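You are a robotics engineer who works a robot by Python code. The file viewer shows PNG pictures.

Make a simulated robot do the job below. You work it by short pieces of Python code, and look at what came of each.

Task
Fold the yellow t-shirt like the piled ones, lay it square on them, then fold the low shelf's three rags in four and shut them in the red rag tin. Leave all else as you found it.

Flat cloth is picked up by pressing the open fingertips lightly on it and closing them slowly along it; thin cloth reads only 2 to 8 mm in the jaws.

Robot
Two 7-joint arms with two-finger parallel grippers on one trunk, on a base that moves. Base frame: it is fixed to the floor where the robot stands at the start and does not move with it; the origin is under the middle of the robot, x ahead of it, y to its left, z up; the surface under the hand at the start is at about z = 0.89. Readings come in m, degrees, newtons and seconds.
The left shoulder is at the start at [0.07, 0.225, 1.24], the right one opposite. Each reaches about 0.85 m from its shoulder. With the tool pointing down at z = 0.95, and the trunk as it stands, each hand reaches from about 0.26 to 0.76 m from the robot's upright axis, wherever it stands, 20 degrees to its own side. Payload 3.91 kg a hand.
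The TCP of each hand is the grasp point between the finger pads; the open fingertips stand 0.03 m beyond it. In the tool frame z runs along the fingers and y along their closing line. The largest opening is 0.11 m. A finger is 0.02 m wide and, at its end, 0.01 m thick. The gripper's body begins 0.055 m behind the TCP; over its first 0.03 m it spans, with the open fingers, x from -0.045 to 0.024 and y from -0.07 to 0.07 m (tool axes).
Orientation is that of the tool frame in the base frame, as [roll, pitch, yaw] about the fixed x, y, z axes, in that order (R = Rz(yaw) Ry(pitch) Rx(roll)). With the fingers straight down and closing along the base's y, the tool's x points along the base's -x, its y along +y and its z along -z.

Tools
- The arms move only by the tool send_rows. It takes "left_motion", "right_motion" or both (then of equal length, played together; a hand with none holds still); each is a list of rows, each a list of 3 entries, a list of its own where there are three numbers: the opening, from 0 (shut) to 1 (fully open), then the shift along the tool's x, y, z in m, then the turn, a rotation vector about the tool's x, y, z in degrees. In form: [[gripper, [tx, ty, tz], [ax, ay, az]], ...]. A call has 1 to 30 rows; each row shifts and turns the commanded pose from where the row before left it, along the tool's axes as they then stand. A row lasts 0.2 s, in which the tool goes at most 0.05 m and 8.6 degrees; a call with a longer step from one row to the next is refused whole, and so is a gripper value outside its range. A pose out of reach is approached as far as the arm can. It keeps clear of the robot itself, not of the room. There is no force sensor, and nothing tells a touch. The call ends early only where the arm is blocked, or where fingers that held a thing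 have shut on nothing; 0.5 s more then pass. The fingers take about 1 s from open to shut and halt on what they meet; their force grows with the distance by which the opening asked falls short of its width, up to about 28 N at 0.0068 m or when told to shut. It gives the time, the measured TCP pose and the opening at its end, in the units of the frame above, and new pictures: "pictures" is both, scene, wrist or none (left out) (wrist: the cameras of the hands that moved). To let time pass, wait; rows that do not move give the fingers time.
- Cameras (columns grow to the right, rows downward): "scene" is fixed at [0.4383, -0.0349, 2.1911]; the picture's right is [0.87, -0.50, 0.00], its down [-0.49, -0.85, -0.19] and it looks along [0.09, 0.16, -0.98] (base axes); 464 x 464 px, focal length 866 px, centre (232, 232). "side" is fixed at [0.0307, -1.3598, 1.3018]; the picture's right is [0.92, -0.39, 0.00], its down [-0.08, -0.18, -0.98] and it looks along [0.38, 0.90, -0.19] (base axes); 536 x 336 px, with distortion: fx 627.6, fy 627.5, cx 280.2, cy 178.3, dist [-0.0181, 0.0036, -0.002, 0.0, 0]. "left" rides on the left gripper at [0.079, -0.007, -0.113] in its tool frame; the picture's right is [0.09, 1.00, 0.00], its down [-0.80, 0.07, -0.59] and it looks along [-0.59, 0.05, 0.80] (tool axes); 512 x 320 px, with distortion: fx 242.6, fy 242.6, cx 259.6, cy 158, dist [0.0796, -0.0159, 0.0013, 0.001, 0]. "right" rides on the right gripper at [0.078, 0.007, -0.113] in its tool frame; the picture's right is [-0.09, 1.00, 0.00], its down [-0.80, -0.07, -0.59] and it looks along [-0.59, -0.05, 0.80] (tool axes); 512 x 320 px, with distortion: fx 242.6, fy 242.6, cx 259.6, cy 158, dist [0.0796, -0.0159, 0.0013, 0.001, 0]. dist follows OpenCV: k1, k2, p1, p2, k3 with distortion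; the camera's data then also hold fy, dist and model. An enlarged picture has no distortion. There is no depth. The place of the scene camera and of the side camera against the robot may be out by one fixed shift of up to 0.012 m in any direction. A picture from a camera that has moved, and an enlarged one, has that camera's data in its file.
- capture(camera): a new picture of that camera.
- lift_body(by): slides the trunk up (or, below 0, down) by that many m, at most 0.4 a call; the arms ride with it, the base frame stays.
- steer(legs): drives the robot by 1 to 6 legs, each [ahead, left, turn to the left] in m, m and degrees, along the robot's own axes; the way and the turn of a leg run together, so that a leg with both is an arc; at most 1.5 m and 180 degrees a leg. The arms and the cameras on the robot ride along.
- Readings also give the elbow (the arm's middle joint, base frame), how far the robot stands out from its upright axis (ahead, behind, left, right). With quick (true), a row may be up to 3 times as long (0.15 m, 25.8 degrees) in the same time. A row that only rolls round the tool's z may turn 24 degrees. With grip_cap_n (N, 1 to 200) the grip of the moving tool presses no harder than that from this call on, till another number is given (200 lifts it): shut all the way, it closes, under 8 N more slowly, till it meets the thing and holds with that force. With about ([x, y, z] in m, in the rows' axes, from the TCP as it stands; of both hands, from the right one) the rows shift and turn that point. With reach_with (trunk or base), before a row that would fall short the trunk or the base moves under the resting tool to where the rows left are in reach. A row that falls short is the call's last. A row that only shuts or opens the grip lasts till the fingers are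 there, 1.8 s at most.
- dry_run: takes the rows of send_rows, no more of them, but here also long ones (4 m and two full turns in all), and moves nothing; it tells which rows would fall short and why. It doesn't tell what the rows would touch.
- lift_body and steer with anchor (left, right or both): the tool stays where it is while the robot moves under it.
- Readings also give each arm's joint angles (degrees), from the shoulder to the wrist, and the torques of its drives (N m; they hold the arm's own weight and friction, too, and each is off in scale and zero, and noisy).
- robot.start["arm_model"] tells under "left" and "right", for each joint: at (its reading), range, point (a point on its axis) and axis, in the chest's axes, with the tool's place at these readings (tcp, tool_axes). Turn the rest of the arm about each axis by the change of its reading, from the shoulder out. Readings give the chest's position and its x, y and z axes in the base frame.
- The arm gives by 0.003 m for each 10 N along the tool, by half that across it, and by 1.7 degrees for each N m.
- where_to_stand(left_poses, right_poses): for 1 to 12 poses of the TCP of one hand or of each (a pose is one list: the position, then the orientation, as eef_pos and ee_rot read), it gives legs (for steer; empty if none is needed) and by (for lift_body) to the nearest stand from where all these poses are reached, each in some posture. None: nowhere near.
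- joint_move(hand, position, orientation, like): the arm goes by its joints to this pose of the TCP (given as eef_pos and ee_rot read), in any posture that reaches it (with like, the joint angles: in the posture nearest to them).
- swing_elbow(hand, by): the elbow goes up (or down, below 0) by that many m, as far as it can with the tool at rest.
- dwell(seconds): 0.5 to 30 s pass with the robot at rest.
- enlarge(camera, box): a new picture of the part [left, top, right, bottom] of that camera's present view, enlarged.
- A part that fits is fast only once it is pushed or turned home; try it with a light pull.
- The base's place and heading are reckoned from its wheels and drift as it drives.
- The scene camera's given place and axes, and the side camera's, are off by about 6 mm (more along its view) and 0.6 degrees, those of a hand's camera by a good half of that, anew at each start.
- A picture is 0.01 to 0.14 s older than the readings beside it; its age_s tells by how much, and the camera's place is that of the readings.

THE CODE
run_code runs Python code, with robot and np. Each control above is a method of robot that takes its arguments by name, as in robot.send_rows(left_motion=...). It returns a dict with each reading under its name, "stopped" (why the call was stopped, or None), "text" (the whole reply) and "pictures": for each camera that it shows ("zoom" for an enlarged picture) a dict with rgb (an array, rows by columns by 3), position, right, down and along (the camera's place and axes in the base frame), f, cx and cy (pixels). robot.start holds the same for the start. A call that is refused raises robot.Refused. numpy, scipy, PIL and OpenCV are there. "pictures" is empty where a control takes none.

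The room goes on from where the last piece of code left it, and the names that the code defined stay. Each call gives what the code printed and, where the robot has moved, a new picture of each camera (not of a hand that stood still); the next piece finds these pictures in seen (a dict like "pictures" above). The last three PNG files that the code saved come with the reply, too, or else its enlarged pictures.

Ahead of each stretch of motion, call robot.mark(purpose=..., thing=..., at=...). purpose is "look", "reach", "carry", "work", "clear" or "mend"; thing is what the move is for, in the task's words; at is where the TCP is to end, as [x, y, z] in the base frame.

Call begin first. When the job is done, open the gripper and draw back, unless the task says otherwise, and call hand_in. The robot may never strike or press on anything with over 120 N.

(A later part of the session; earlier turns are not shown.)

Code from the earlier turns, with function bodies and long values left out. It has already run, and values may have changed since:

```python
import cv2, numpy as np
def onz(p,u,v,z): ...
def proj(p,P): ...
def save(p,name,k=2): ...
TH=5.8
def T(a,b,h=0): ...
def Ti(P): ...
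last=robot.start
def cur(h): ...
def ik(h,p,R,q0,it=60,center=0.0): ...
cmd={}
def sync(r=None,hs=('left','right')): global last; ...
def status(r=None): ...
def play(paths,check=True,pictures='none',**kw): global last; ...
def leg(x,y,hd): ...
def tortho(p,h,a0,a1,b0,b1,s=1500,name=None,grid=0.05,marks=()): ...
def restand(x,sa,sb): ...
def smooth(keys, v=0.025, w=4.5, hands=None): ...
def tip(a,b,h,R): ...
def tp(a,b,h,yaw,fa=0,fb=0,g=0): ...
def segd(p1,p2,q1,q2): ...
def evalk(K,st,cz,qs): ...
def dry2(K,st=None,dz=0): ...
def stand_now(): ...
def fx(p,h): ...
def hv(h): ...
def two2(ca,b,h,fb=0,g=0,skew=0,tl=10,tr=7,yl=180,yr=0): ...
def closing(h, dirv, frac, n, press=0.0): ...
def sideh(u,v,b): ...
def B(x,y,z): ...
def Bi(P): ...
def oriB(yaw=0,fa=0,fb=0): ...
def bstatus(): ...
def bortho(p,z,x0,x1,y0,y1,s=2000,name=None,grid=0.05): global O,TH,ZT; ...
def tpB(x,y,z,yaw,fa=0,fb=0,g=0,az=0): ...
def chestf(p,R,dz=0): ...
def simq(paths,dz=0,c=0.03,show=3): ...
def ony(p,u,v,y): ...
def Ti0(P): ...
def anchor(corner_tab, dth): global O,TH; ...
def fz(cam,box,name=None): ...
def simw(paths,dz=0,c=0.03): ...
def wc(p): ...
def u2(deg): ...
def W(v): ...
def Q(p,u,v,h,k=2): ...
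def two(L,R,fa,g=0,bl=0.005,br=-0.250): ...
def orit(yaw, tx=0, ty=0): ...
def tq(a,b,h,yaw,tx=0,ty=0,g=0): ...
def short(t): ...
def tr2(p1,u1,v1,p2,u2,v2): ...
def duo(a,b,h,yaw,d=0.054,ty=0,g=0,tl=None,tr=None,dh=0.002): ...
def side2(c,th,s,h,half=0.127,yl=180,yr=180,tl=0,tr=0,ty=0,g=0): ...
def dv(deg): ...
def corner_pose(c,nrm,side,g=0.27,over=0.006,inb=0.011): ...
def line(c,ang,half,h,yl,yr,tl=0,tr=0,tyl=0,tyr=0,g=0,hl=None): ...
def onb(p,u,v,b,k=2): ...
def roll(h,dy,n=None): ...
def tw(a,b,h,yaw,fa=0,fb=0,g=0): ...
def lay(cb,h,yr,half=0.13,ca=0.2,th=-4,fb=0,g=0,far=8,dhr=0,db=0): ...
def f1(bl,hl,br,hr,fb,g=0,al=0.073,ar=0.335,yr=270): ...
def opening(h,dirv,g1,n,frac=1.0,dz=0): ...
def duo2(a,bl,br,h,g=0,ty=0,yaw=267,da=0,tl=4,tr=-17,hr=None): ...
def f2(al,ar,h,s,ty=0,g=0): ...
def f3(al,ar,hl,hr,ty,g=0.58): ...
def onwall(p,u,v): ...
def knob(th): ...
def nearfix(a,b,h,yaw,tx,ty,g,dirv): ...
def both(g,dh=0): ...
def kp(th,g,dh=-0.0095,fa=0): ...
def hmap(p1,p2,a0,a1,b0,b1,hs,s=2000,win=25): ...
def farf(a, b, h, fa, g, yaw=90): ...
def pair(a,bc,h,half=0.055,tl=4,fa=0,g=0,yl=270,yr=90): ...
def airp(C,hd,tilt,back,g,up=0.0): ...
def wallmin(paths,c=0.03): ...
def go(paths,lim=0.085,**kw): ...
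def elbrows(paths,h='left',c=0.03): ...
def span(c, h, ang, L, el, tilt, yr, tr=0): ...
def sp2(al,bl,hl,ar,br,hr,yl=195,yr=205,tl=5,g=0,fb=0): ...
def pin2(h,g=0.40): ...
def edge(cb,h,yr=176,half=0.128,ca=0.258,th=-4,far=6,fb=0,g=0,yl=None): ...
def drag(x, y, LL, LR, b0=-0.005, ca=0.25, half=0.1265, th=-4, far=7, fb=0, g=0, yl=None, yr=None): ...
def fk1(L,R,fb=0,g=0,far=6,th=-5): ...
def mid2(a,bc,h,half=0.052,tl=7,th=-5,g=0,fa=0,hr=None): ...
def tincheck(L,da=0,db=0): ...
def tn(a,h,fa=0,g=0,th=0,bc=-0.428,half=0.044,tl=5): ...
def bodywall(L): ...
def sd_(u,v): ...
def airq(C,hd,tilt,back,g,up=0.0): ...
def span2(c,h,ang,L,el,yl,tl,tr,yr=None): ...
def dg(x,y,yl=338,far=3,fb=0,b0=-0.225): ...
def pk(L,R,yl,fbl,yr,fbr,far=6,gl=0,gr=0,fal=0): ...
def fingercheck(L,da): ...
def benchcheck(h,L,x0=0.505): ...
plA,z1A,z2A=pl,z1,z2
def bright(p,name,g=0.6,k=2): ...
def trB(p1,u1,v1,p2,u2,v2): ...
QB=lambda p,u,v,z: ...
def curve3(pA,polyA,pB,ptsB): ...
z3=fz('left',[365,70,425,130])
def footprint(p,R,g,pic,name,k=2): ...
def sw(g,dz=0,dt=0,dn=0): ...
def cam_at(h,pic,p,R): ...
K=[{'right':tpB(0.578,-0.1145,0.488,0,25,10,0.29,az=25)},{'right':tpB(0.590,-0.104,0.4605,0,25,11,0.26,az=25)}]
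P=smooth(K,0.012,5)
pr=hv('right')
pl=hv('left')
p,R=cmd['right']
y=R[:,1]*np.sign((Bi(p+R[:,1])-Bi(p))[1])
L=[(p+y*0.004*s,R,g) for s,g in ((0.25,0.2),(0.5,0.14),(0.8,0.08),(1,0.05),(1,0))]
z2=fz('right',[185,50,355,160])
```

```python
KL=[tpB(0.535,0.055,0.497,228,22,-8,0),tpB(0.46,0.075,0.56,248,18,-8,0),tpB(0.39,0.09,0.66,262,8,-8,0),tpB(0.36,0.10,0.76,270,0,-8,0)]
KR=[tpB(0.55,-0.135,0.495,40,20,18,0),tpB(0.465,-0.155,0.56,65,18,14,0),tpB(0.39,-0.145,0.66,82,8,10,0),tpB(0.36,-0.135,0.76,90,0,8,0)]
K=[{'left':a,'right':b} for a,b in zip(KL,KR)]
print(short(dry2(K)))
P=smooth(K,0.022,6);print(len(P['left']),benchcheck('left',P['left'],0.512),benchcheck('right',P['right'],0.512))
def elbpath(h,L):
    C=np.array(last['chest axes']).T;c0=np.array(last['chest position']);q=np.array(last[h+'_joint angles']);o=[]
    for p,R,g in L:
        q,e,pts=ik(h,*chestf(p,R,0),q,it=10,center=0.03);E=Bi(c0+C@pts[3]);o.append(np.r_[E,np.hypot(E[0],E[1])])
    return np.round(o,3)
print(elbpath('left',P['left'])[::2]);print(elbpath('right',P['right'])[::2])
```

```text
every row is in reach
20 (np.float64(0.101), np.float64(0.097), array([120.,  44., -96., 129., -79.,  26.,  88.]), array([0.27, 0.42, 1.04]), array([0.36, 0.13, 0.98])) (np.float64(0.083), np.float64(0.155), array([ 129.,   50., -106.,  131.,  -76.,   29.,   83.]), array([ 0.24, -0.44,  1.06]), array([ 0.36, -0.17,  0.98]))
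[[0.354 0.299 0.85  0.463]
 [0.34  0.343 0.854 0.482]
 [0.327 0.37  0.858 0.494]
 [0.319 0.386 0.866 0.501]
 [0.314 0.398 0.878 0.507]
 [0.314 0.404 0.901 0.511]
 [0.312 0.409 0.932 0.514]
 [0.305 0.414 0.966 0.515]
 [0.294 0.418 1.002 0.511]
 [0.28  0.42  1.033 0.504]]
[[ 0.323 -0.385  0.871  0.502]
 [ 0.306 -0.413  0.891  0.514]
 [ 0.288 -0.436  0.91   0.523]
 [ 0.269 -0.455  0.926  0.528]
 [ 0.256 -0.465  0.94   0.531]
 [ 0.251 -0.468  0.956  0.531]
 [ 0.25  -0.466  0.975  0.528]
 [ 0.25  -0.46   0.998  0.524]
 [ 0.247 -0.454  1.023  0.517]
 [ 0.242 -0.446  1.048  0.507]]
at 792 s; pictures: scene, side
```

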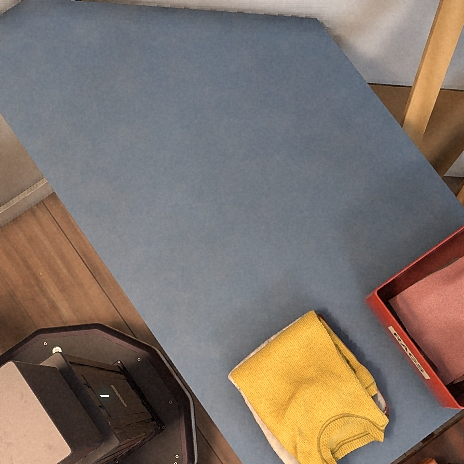

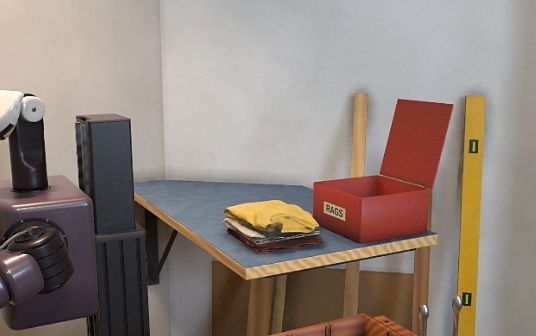

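```python
KL=[tpB(0.535,0.038,0.497,222,20,2,0),tpB(0.46,0.04,0.56,232,14,4,0),tpB(0.385,0.06,0.66,245,6,3,0),tpB(0.35,0.095,0.775,255,2,0,0)]
KR=[tpB(0.55,-0.135,0.495,40,20,14,0),tpB(0.465,-0.165,0.56,65,16,5,0),tpB(0.385,-0.16,0.66,82,6,0,0),tpB(0.35,-0.125,0.775,90,2,0,0)]
K=[{'left':a,'right':b} for a,b in zip(KL,KR)]
print(short(dry2(K)))
P=smooth(K,0.022,6);print(len(P['left']),benchcheck('left',P['left'],0.512),benchcheck('right',P['right'],0.512))
E=elbpath('left',P['left']);print(np.c_[E,np.hypot(0.445-E[:,1],E[:,2]-0.795).round(3)][::2]);print(elbpath('right',P['right'])[::2])
```

```text
every row is in reach
21 (np.float64(0.091), np.float64(0.059), array([ 133.,   34., -104.,  129.,  -75.,   32.,   80.]), array([0.27, 0.38, 1.11]), array([0.34, 0.09, 0.99])) (np.float64(0.083), np.float64(0.152), array([ 137.,   40., -109.,  132.,  -75.,   33.,   91.]), array([ 0.25, -0.4 ,  1.1 ]), array([ 0.34, -0.12,  0.99]))
[[0.356 0.29  0.849 0.459 0.164]
 [0.356 0.293 0.854 0.461 0.163]
 [0.358 0.296 0.863 0.465 0.164]
 [0.361 0.298 0.879 0.468 0.169]
 [0.365 0.299 0.908 0.471 0.185]
 [0.364 0.304 0.946 0.474 0.207]
 [0.356 0.314 0.987 0.475 0.232]
 [0.341 0.327 1.026 0.472 0.259]
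 [0.318 0.345 1.061 0.469 0.284]
 [0.289 0.366 1.088 0.466 0.303]
 [0.266 0.378 1.106 0.462 0.318]]
[[ 0.324 -0.383  0.872  0.502]
 [ 0.313 -0.405  0.893  0.512]
 [ 0.302 -0.422  0.914  0.519]
 [ 0.29  -0.435  0.933  0.523]
 [ 0.286 -0.439  0.952  0.524]
 [ 0.283 -0.439  0.971  0.522]
 [ 0.281 -0.435  0.996  0.517]
 [ 0.276 -0.428  1.024  0.51 ]
 [ 0.266 -0.423  1.053  0.5  ]
 [ 0.255 -0.412  1.083  0.484]
 [ 0.245 -0.402  1.105  0.471]]
at 792 s; pictures: scene, side
```

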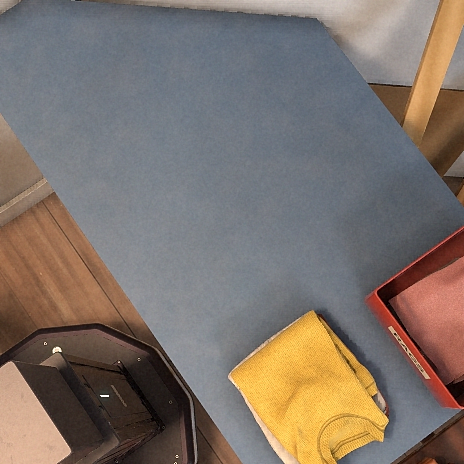

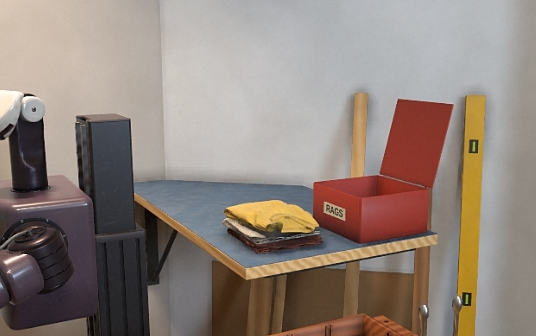

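```python
robot.mark(purpose='carry',thing='green rag',at=list(KR[-1][0]))
ok=play(P);bstatus()
pr=hv('right');bright(pr,'c.png',0.8);pl=hv('left');bright(pl,'a.png',0.8)
for h in ('left','right'):print(np.hypot(*Bi(last[h+'_elbow'])[:2]))
```

```text
t 796.9 stopped None base [0.1006, 0.0615, -176.7] chest z 0.9302 out [0.4, 0.26, 0.44, 0.47]
  left B [0.3491 0.0953 0.8029] gap 0.0023 lag [ 0.  -0.3 -2.1] q [ 139   33 -110  130  -69   34   82] elb [0.2496 0.3748 1.125 ]
  right B [ 0.3498 -0.1251  0.8041] gap 0.002 lag [-0.7  0.1 -0.9] q [ 143   39 -115  133  -70   35   92] elb [ 0.2292 -0.3963  1.121 ]
0.45025993603695186
0.4578305472552044
at 797 s; pictures: scene, right, left, side, c.png, a.png
```

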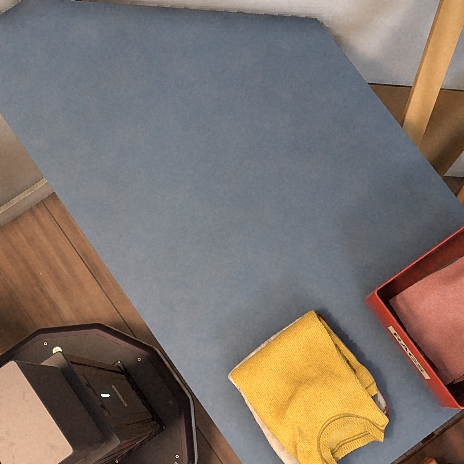

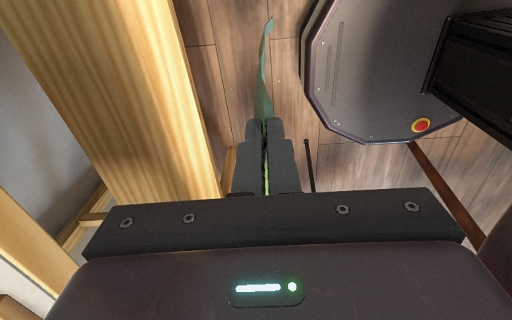

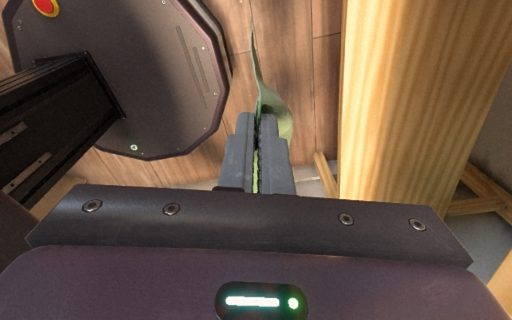

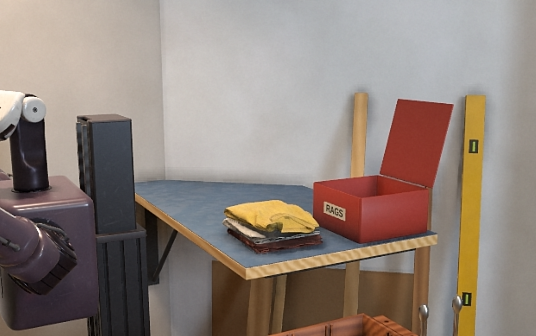

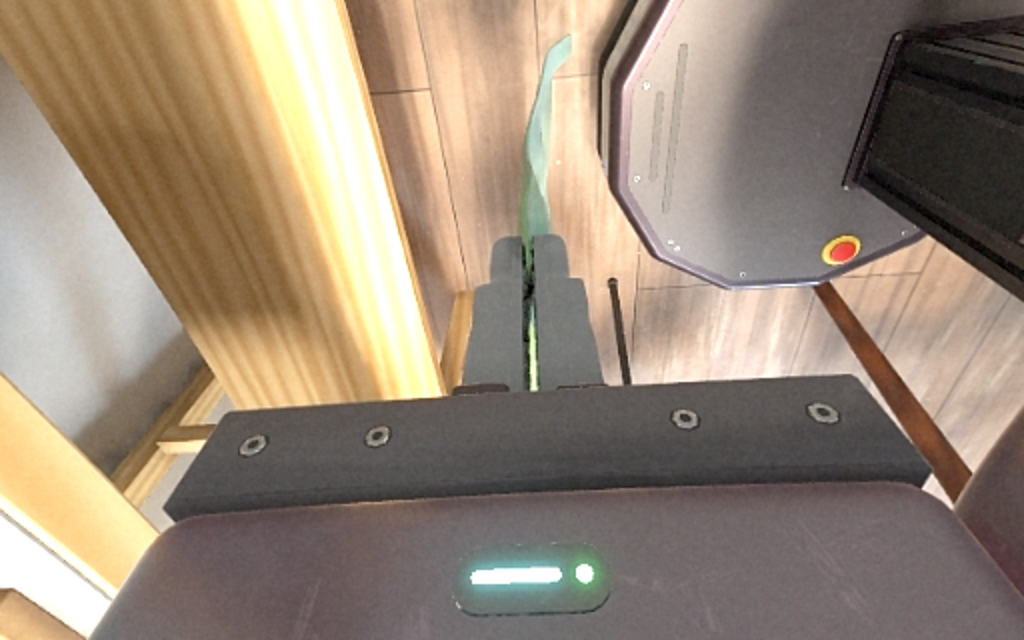

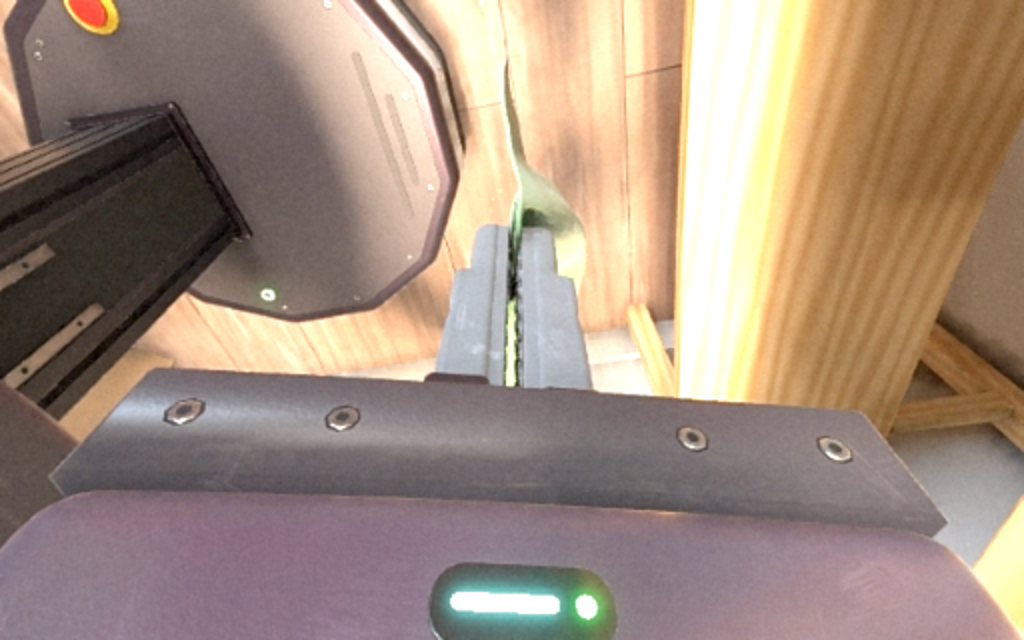

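```python
robot.mark(purpose='carry',thing='green rag',at=list(T(0.06,-0.12,0.4)))
r=robot.lift_body(by=0.4);sync(r)
if not r['stopped']:r=robot.lift_body(by=0.087);sync(r)
bstatus()
if not r['stopped']:
    r=robot.steer(legs=[[0,0,-164.3]]);sync(r);status();print(stand_now())
    pr=hv('right');pl=hv('left');save(pr,'b.png');save(pl,'c.png')
```

```text
t 804.2 stopped None base [0.1006, 0.0615, -176.7] chest z 1.4174 out [0.4, 0.26, 0.44, 0.47]
  left B [0.3502 0.0945 1.2893] gap 0.0023 lag [0. 0. 0.] q [ 139   33 -110  130  -69   34   82] elb [0.2495 0.3738 1.613 ]
  right B [ 0.3509 -0.126   1.2902] gap 0.002 lag [0. 0. 0.] q [ 143   39 -115  133  -70   34   92] elb [ 0.2282 -0.3963  1.608 ]
t 811.2 stopped None base [0.097, 0.0622, 20.0] chest z 1.4174
  left tab [ 0.0145 -0.0243  0.4001] rot [178.0, -0.3, 95.4] gap 0.0023 lag [0. 0. 0.] q [ 139   33 -110  130  -69   34   82] elb [0.198, 0.492, 1.613]
  right tab [ 0.08   -0.2348  0.401 ] rot [-178.3, 0.0, -69.9] gap 0.002 lag [0. 0. 0.] q [ 143   39 -115  133  -70   35   92] elb [0.445, -0.238, 1.609]
(np.float64(-0.28882318321020856), np.float64(-0.20990607763121666), 16.8)
at 811 s; pictures: scene, right, left, side, b.png, c.png
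```

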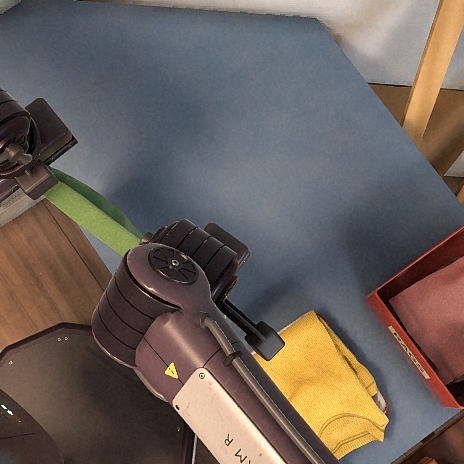

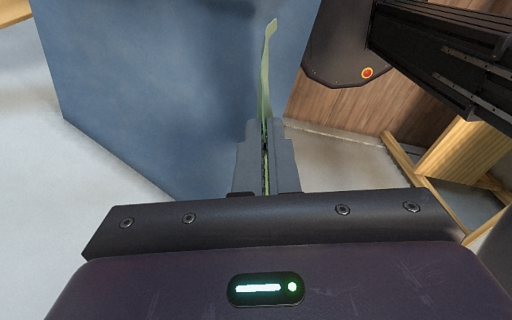

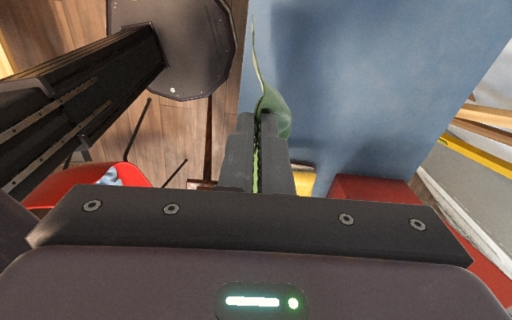

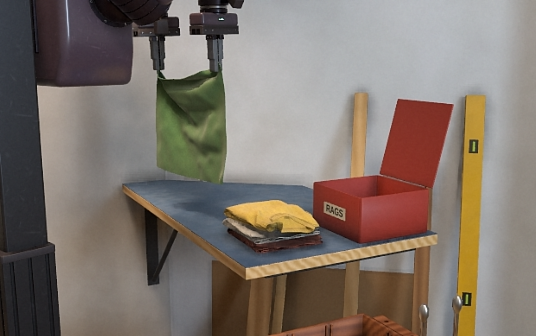

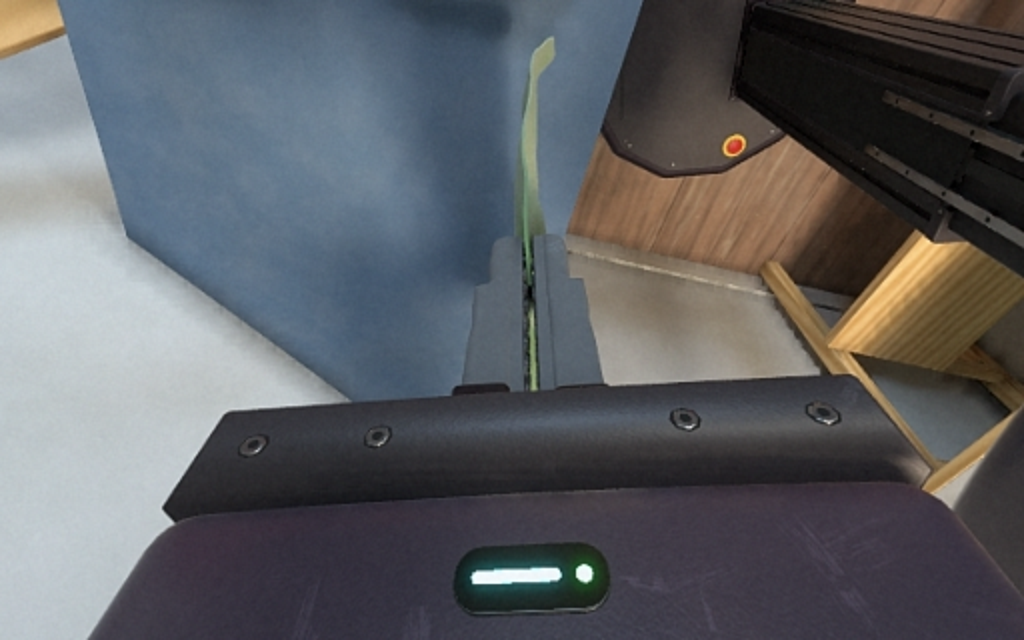

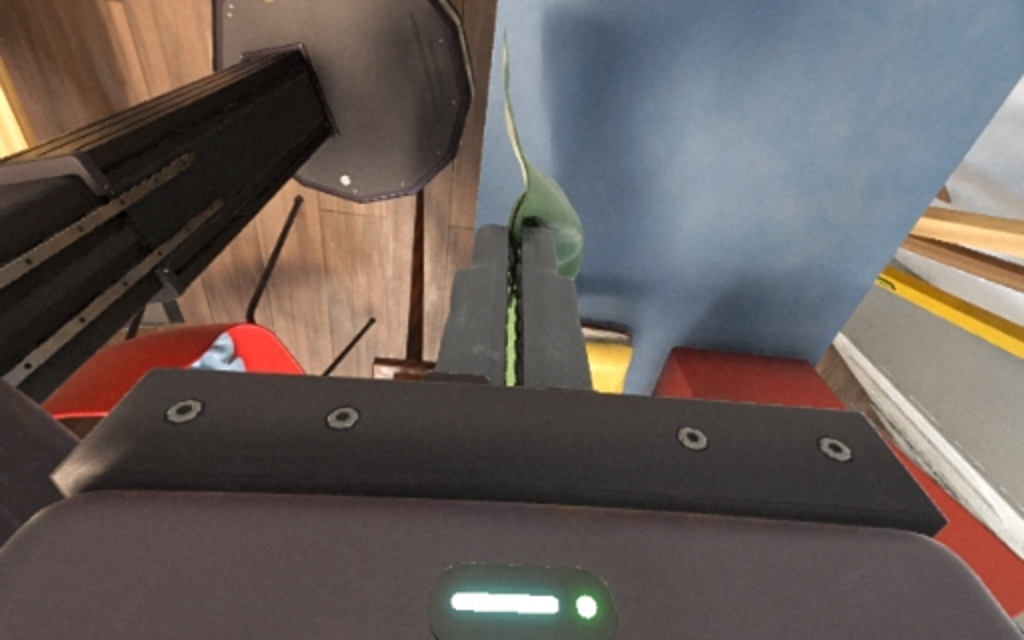

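```python
print('near edge L',Q(pl,497,2,0),Q(pl,476,226,0),' R',Q(pr,641,2,0),Q(pr,567,230,0))
print('far edge L',Q(pl,1022,77,0),Q(pl,817,363,0),' R',Q(pr,65,35,0),Q(pr,127,235,0))
print('tin',Q(pl,672,347,0),Q(pl,808,361,0))
ps=wc(robot.capture(camera='scene')['pictures']['scene']);print('scene far-left corner',Q(ps,318,18,0,1),'near edge',Q(ps,0,113,0,1),Q(ps,238,462,0,1),'tin',Q(ps,366,298,0.107,1),Q(ps,451,408,0.107,1))
pd=fz('side',[130,50,290,200]);save(pd,'a.png',2)
tortho(pl,0.0,-0.05,0.55,-0.45,0.1,1300,'b.png');tortho(pr,0.0,-0.05,0.55,-0.3,0.4,1300,'c.png')
```

```text
near edge L [0.005 0.017 0.   ] [ 0.002 -0.196  0.   ]  R [ 0.003 -0.295  0.   ] [ 0.007 -0.075  0.   ]
far edge L [0.506 0.009 0.   ] [ 0.497 -0.357  0.   ]  R [ 0.497 -0.155  0.   ] [0.5   0.048 0.   ]
tin [ 0.286 -0.35   0.   ] [ 0.483 -0.355  0.   ]
scene far-left corner [0.503 0.073 0.   ] near edge [ 0.001  0.235 -0.   ] [-0.004 -0.414  0.   ] tin [ 0.272 -0.331  0.107] [ 0.276 -0.517  0.107]
at 811 s; pictures: a.png, b.png, c.png
```

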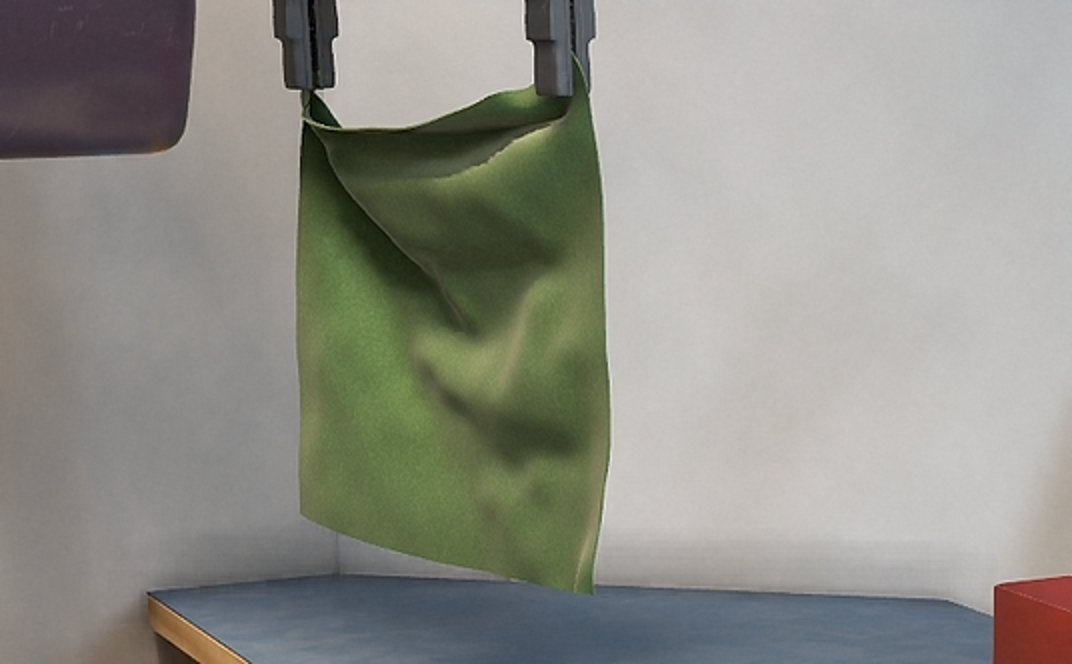

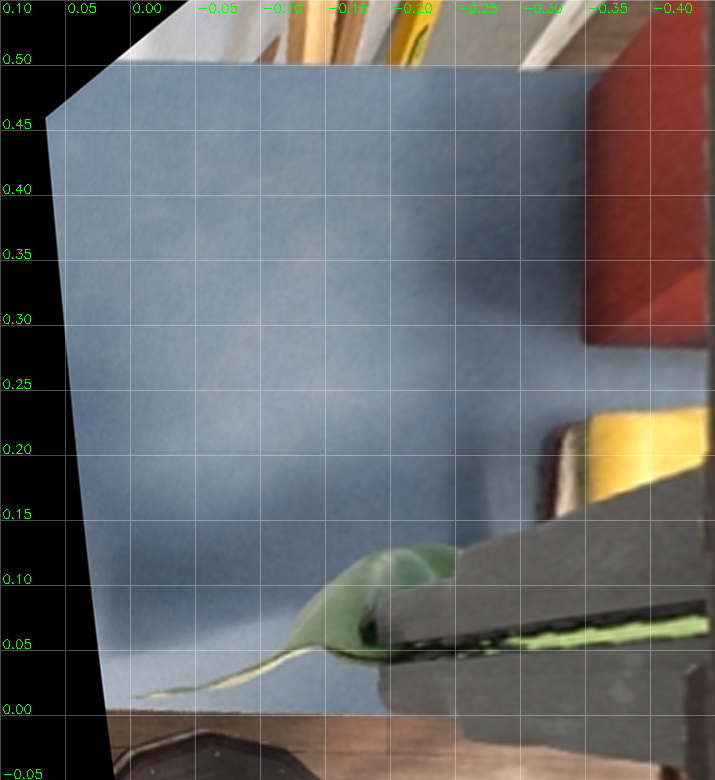

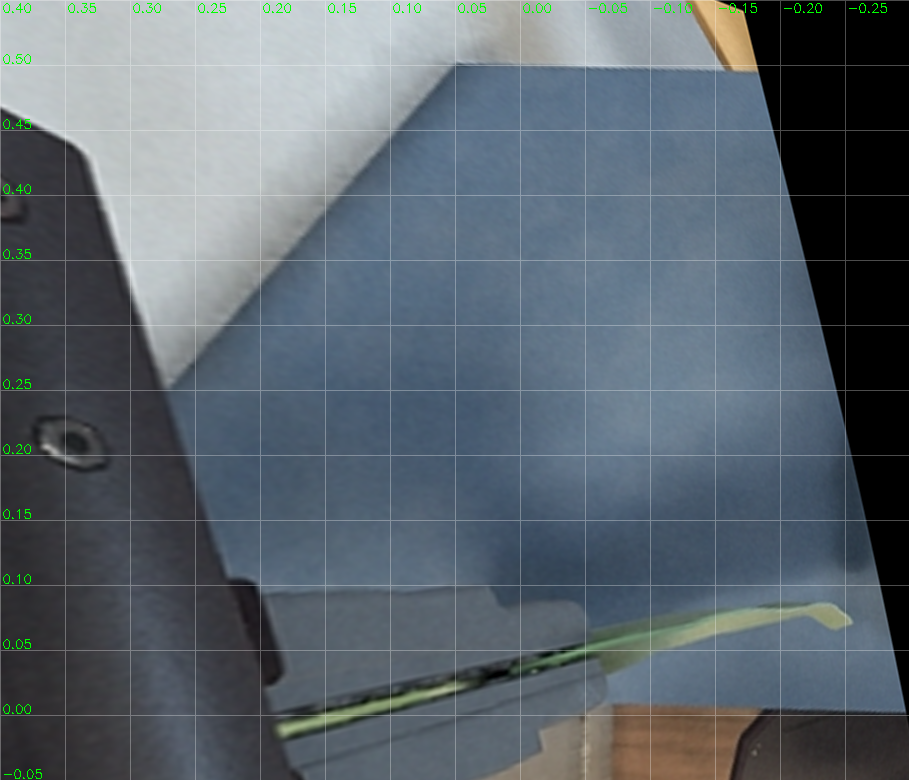

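```python
anchor((-0.003,-0.549),-1.0)
print('near edge L',Q(pl,497,2,0),Q(pl,476,226,0),' R',Q(pr,641,2,0),Q(pr,567,230,0))
print('far edge L',Q(pl,1022,77,0),Q(pl,817,363,0),' R',Q(pr,65,35,0),Q(pr,127,235,0))
print('tin',Q(pl,672,347,0),Q(pl,808,361,0));print(stand_now())
pd=fz('side',[130,50,290,200])
tl_=cur('left');tr_=cur('right');TL=tl_[0]+0.03*tl_[1][:,2];TR=tr_[0]+0.03*tr_[1][:,2]
print('tips',Ti(TL),Ti(TR),'px',proj(pd,np.array([TL,TR]))*2)
off=proj(pd,np.array([TL,TR]))*2-np.array([[310,88],[562,94]]);o=off.mean(0);print(off)
print('BL',tr2(pd,300+o[0],514+o[1],pl,505,33),'BR',tr2(pd,593+o[0],594+o[1],pr,553,37))
n=np.cross(TR-TL,[0,0,1]);n/=np.linalg.norm(n)
def onpl(p,u,v):
    A=onz(p,(u+o[0])/2,(v+o[1])/2,1.0);c=np.array(p['position']);d=A-c;return Ti(c+d*((TL-c)@n)/(d@n)).round(3)
print([onpl(pd,*x) for x in((300,514),(593,594),(574,53),(303,105),(345,130),(530,87))])
```

```text
near edge L [ 0.001  0.029 -0.   ] [ 0.002 -0.184 -0.   ]  R [ 0.004 -0.283 -0.   ] [ 0.005 -0.062 -0.   ]
far edge L [ 0.502  0.03  -0.   ] [ 0.5   -0.337 -0.   ]  R [ 0.496 -0.135 -0.   ] [ 0.496  0.069 -0.   ]
tin [ 0.288 -0.333 -0.   ] [ 0.486 -0.335 -0.   ]
(np.float64(-0.28869765590858254), np.float64(-0.20294602564061429), 17.8)
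tips [ 0.0124 -0.0119  0.3701] [ 0.0813 -0.2212  0.371 ] px [[290.0811  93.6244]
 [538.0168  99.1866]]
[[-19.9189   5.6244]
 [-23.9832   5.1866]]
BL (array([0.0065, 0.0209, 0.1128]), [0.0015, 0.0015]) BR (array([ 0.0784, -0.2547,  0.1061]), [0.0018, 0.0018])
[array([0.003, 0.016, 0.114]), array([ 0.087, -0.239,  0.102]), array([ 0.085, -0.232,  0.392]), array([ 0.009, -0.003,  0.36 ]), array([ 0.022, -0.041,  0.347]), array([ 0.074, -0.198,  0.374])]
at 811 s; pictures: 1359_zoom.png
```

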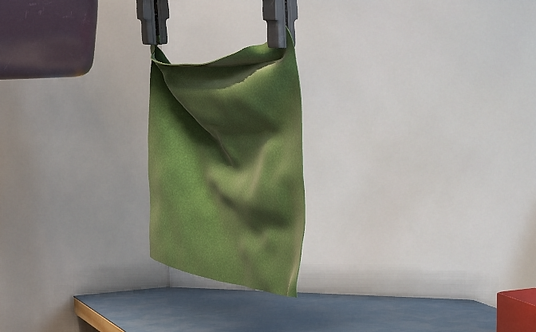

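```python
W=T(-0.173,-0.203,0);l1=leg(W[0],W[1],TH+16);print(l1)
robot.mark(purpose='carry',thing='green rag',at=list(T(0.16,-0.12,0.4)))
r=robot.steer(legs=[l1]);sync(r);status();print(stand_now())
def gk(x,y,yl,fal,fbl,yr,far,fbr,b0=-0.165,ca=0.24,half=0.124,th=-6,LL=0.26,LR=0.265):
    u=np.array([np.cos(np.radians(th)),np.sin(np.radians(th))]);n=np.array([-u[1],u[0]])
    L=np.array([ca,b0])-half*u+n*x*LL;R=np.array([ca,b0])+half*u+n*x*LR
    return {'left':tp(L[0],L[1],y*LL,yl,fal,fbl,0),'right':tp(R[0],R[1],y*LR,yr,far,fbr,0)}
K=[{'left':tp(0.135,-0.06,0.345,292,4,-6,0),'right':tp(0.27,-0.25,0.345,128,-3,3,0)},
   {'left':tp(0.125,-0.115,0.31,305,8,-8,0),'right':tp(0.34,-0.22,0.312,155,-5,3,0)},
   gk(0,1.06,315,10,-8,174,-4,0)]
K2=[gk(0.1,0.98,315,10,-6,174,-2,0),gk(0.3,0.77,315,11,-3,174,1,0),gk(0.5,0.57,312,12,0,174,4,3),gk(0.66,0.42,305,12,4,174,7,8)]
print(short(dry2(K+K2)))
P=smooth(K+K2,0.02,5);print(wallmin(P),bodywall(P['right']));simw(P)
```

```text
[0.11068995023787627, -0.03368659105549211, -1.8000000000000007]
t 813.3 stopped None base [0.2135, 0.0642, 18.4] chest z 1.4174
  left tab [ 0.1381 -0.0195  0.3997] rot [178.1, -0.3, 93.5] gap 0.0023 lag [0. 0. 0.] q [ 140   33 -110  130  -69   34   82] elb [0.331, 0.495, 1.613]
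  right tab [ 0.2001 -0.2309  0.4004] rot [-178.4, 0.0, -71.7] gap 0.002 lag [0. 0. 0.] q [ 143   39 -115  133  -70   35   92] elb [0.554, -0.242, 1.609]
(np.float64(-0.17220675052857012), np.float64(-0.20541967956648913), 16.2)
every row is in reach
[np.float64(0.15117965524633503), np.float64(0.15295960810194756)] 0.076
left err 0.000 marg 8 elbow-wall 0.151 wrist-wall 0.297 cam-wall 0.243 [ 103.   28. -134.  127.  -52.  -25.  110.]
right err 0.000 marg 12 elbow-wall 0.440 wrist-wall 0.153 cam-wall 0.112 [  93.   -4. -126.   59.  -50.   13.    3.]
at 813 s; pictures: scene, right, left, side
```

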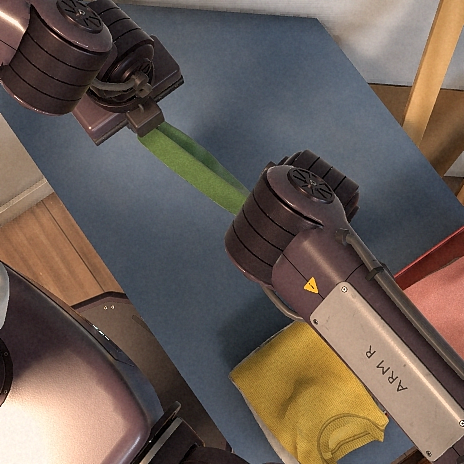

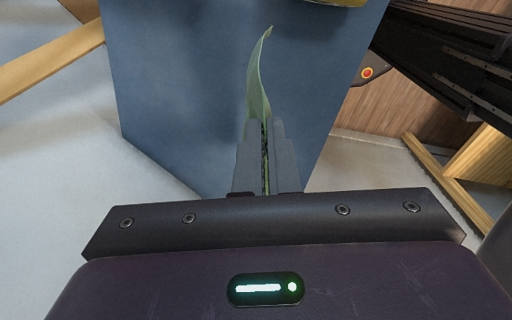

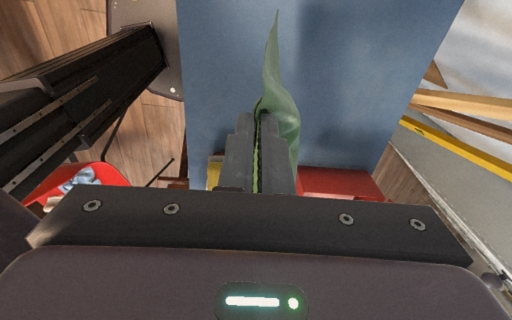

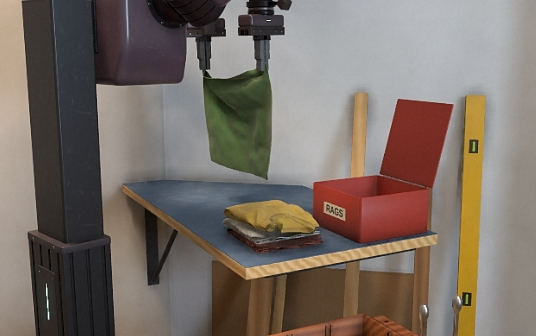

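```python
K=[{'left':tp(0.135,-0.052,0.35,292,4,-6,0),'right':tp(0.27,-0.236,0.35,128,-3,3,0)},
   {'left':tp(0.125,-0.107,0.318,305,8,-8,0),'right':tp(0.337,-0.211,0.32,155,-5,3,0)},
   gk(0,1.09,315,10,-8,174,-4,0)]
robot.mark(purpose='carry',thing='green rag',at=list(K[-1]['right'][0]))
ok=go(smooth(K,0.018,4.5));status()
pd=fz('side',[160,70,320,230]);save(pd,'a.png',2)
pr=hv('right');pl=hv('left');save(pr,'b.png');save(pl,'c.png')
```

```text
t 817.4 stopped None base [0.2133, 0.0641, 18.4] chest z 1.4185
  left tab [ 0.1127 -0.1479  0.3128] rot [178.0, 13.4, 136.7] gap 0.0023 lag [ 1.2 -0.   0.1] q [ 122   14 -104  135  -59    6  151] elb [0.433, 0.431, 1.573]
  right tab [ 0.3621 -0.1776  0.3182] rot [179.6, 4.1, -3.7] gap 0.002 lag [-3.4  0.2 -0.6] q [ 122   21 -127   91  -66   33   -2] elb [0.619, -0.135, 1.558]
at 818 s; pictures: scene, right, left, side, a.png, b.png, c.png
```

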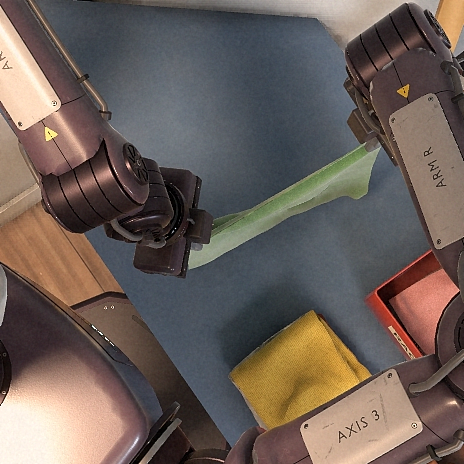

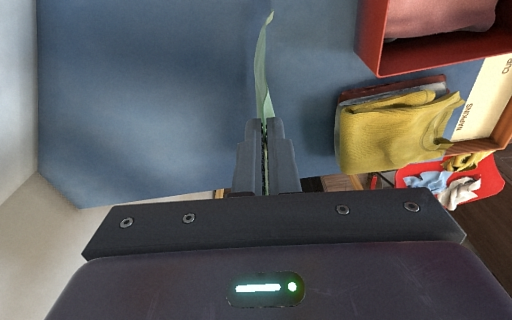

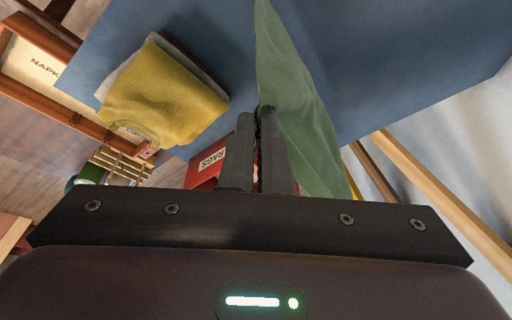

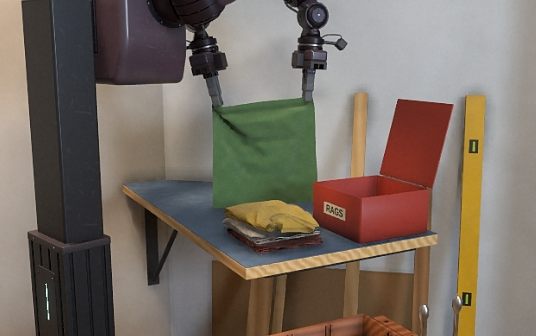

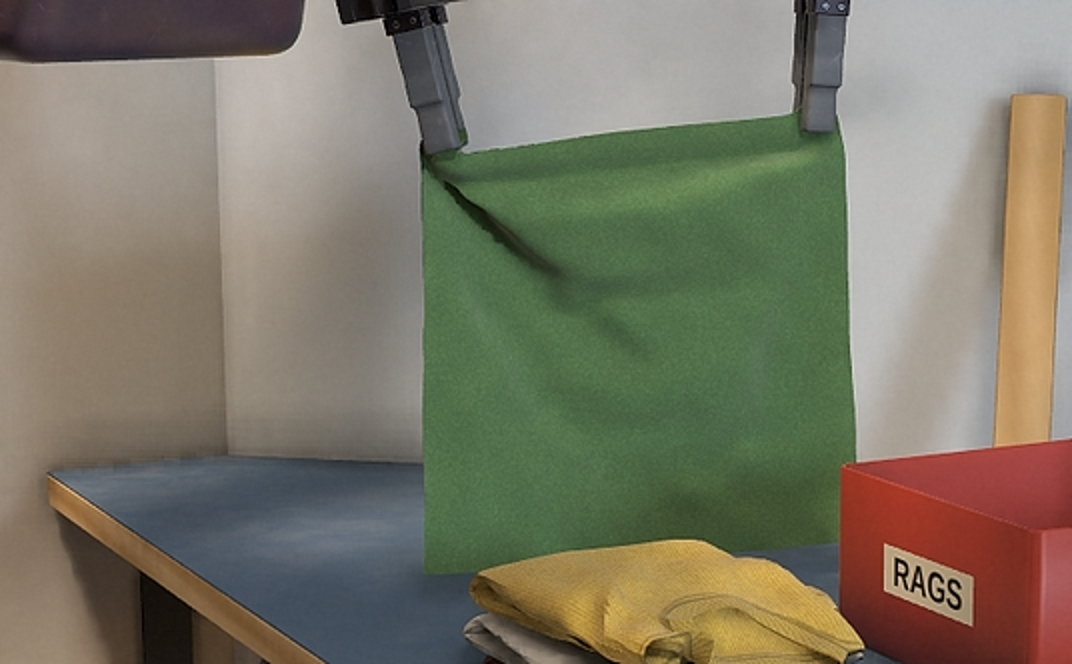

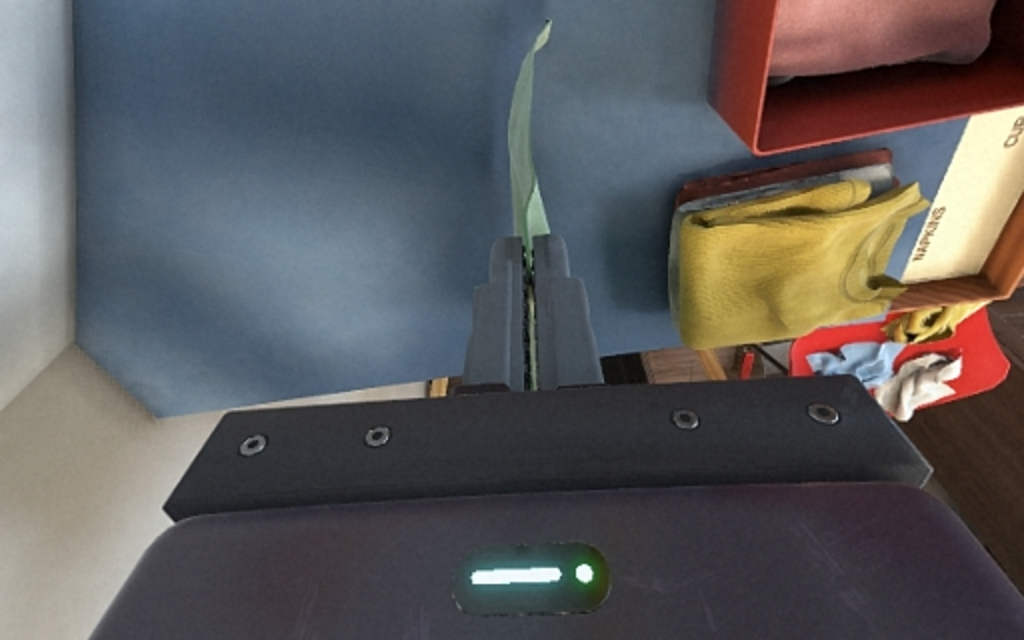

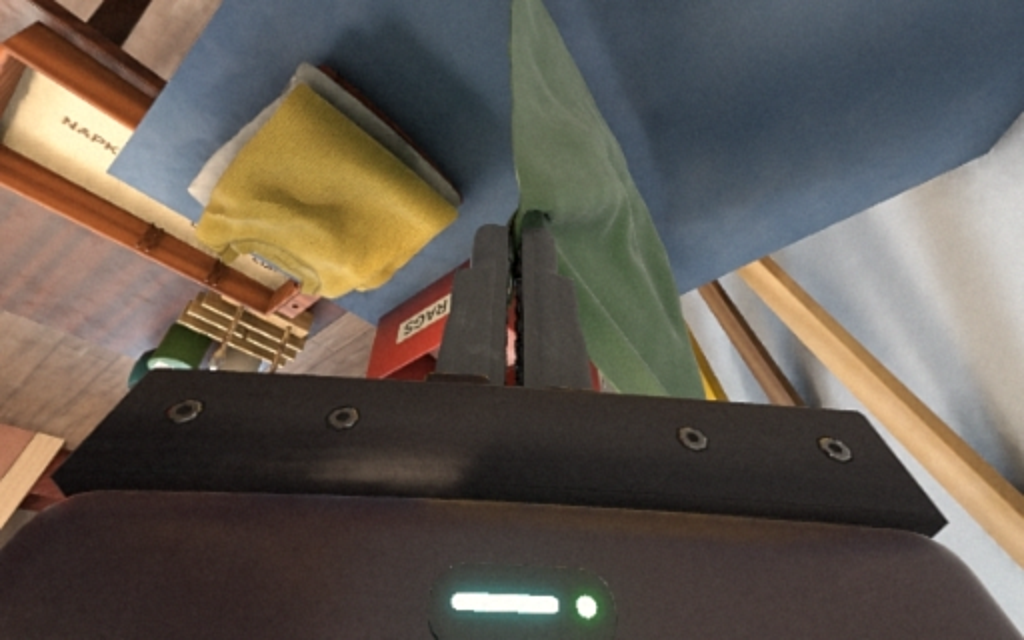

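```python
K2=[gk(0.1,0.985,315,10,-6,174,-2,0,half=0.1215),gk(0.3,0.77,315,11,-3,174,1,0,half=0.121),gk(0.5,0.565,312,12,0,174,4,3,half=0.121),gk(0.64,0.43,305,12,4,174,7,8,half=0.121)]
robot.mark(purpose='work',thing='green rag (first fold)',at=list(K2[-1]['right'][0]))
ok=go(smooth(K2,0.017,4.5));status()
pz=fz('scene',[60,40,340,320]);tortho(pz,0.002,-0.03,0.48,-0.3,0.2,1500,'a.png')
pr=hv('right');pl=hv('left');save(pr,'b.png');pd=fz('side',[170,130,330,230]);save(pd,'c.png',2)
```

```text
t 821.5 stopped None base [0.2133, 0.0641, 18.4] chest z 1.4177
  left tab [0.1305 0.0118 0.1412] rot [167.5, 4.1, 127.6] gap 0.0023 lag [-0.4  0.8  0.1] q [  98   30 -128  127  -58  -27  110] elb [0.421, 0.514, 1.444]
  right tab [ 0.3721 -0.0105  0.1436] rot [-171.7, -5.9, -3.6] gap 0.002 lag [-2.5  2.6  0.2] q [  94   -3 -125   63  -51   12    4] elb [0.627, -0.002, 1.426]
at 822 s; pictures: scene, right, left, side, a.png, b.png, c.png
```

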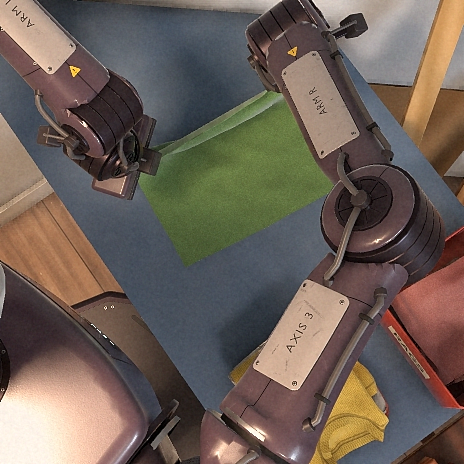

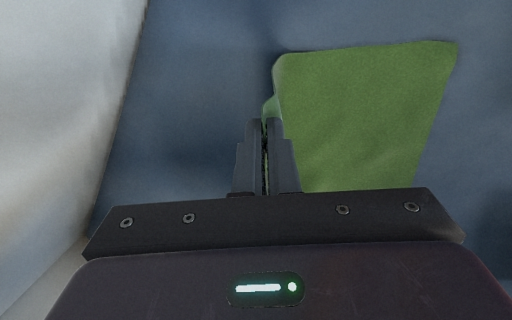

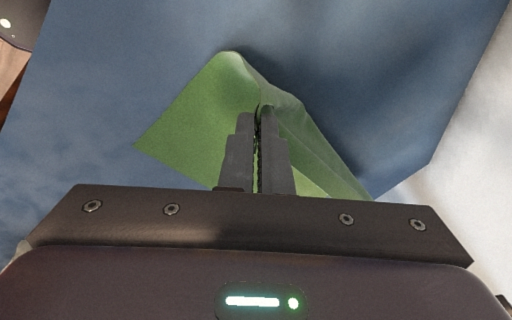

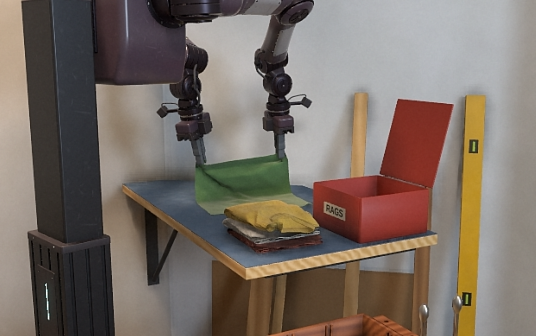

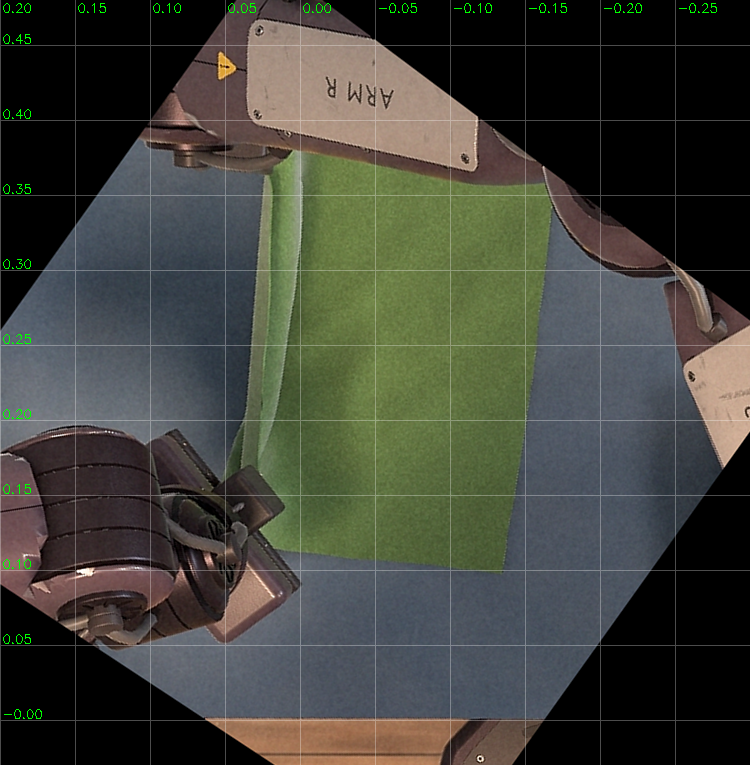

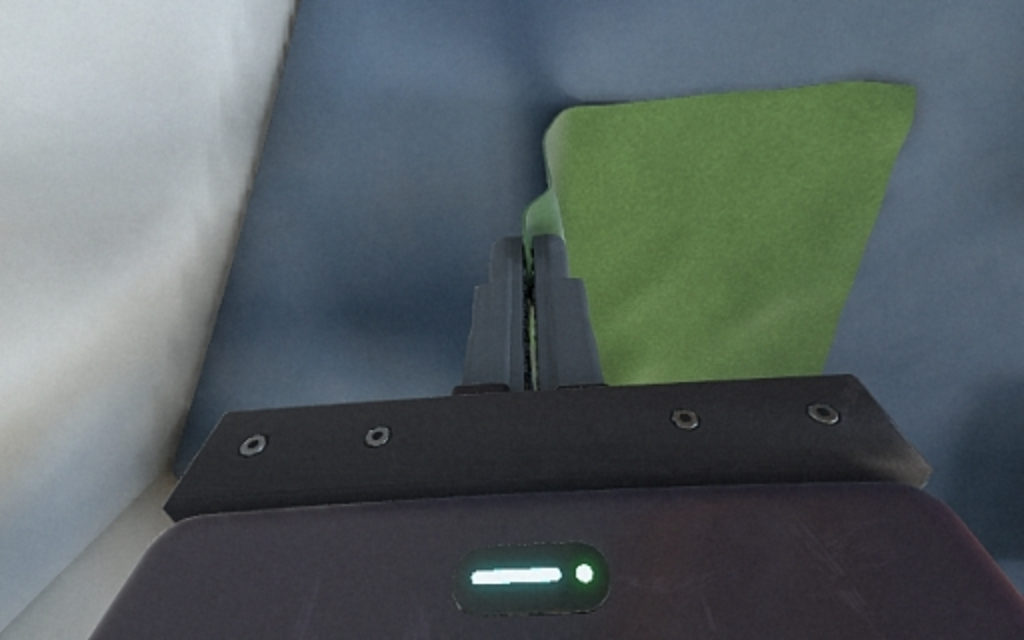

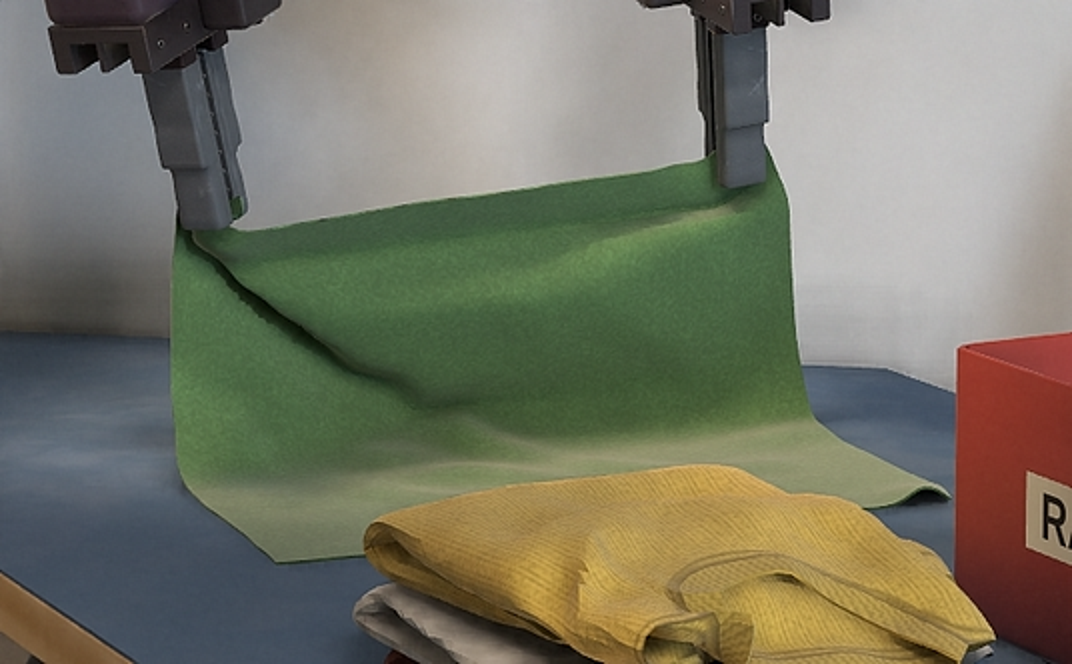

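```python
print('far corner',Q(pr,916,86,0.002),'far edge',Q(pr,600,105,0.002),'free',Q(pr,826,370,0.002))
print('near corner',Q(pl,267,291,0.002),'near edge',Q(pl,420,122,0.002))
def gpk(L,R,yl,fal,fbl,yr,far,fbr,gl=0,gr=0):return {'left':tp(L[0],L[1],L[2],yl,fal,fbl,gl),'right':tp(R[0],R[1],R[2],yr,far,fbr,gr)}
K=[gpk((0.131,-0.025,0.108),(0.373,-0.048,0.108),292,11,9,174,7,16),
   gpk((0.126,-0.070,0.085),(0.369,-0.098,0.084),278,10,13,173,7,25),
   gpk((0.123,-0.103,0.052),(0.366,-0.133,0.05),268,10,16,172,6,32)]
K2=[gpk((0.121,-0.124,0.021),(0.364,-0.150,0.019),263,12,16,172,6,35)]
print(short(dry2(K+K2)));P=smooth(K+K2,0.018,4);print(wallmin(P))
```

```text
far corner [ 0.39  -0.16   0.002] far edge [ 0.405 -0.03   0.002] free [ 0.241 -0.145  0.002]
near corner [ 0.101 -0.128  0.002] near edge [0.116 0.002 0.002]
every row is in reach
[np.float64(0.14684734816102704), np.float64(0.16347567585562944)]
at 822 s; pictures: scene, side
```

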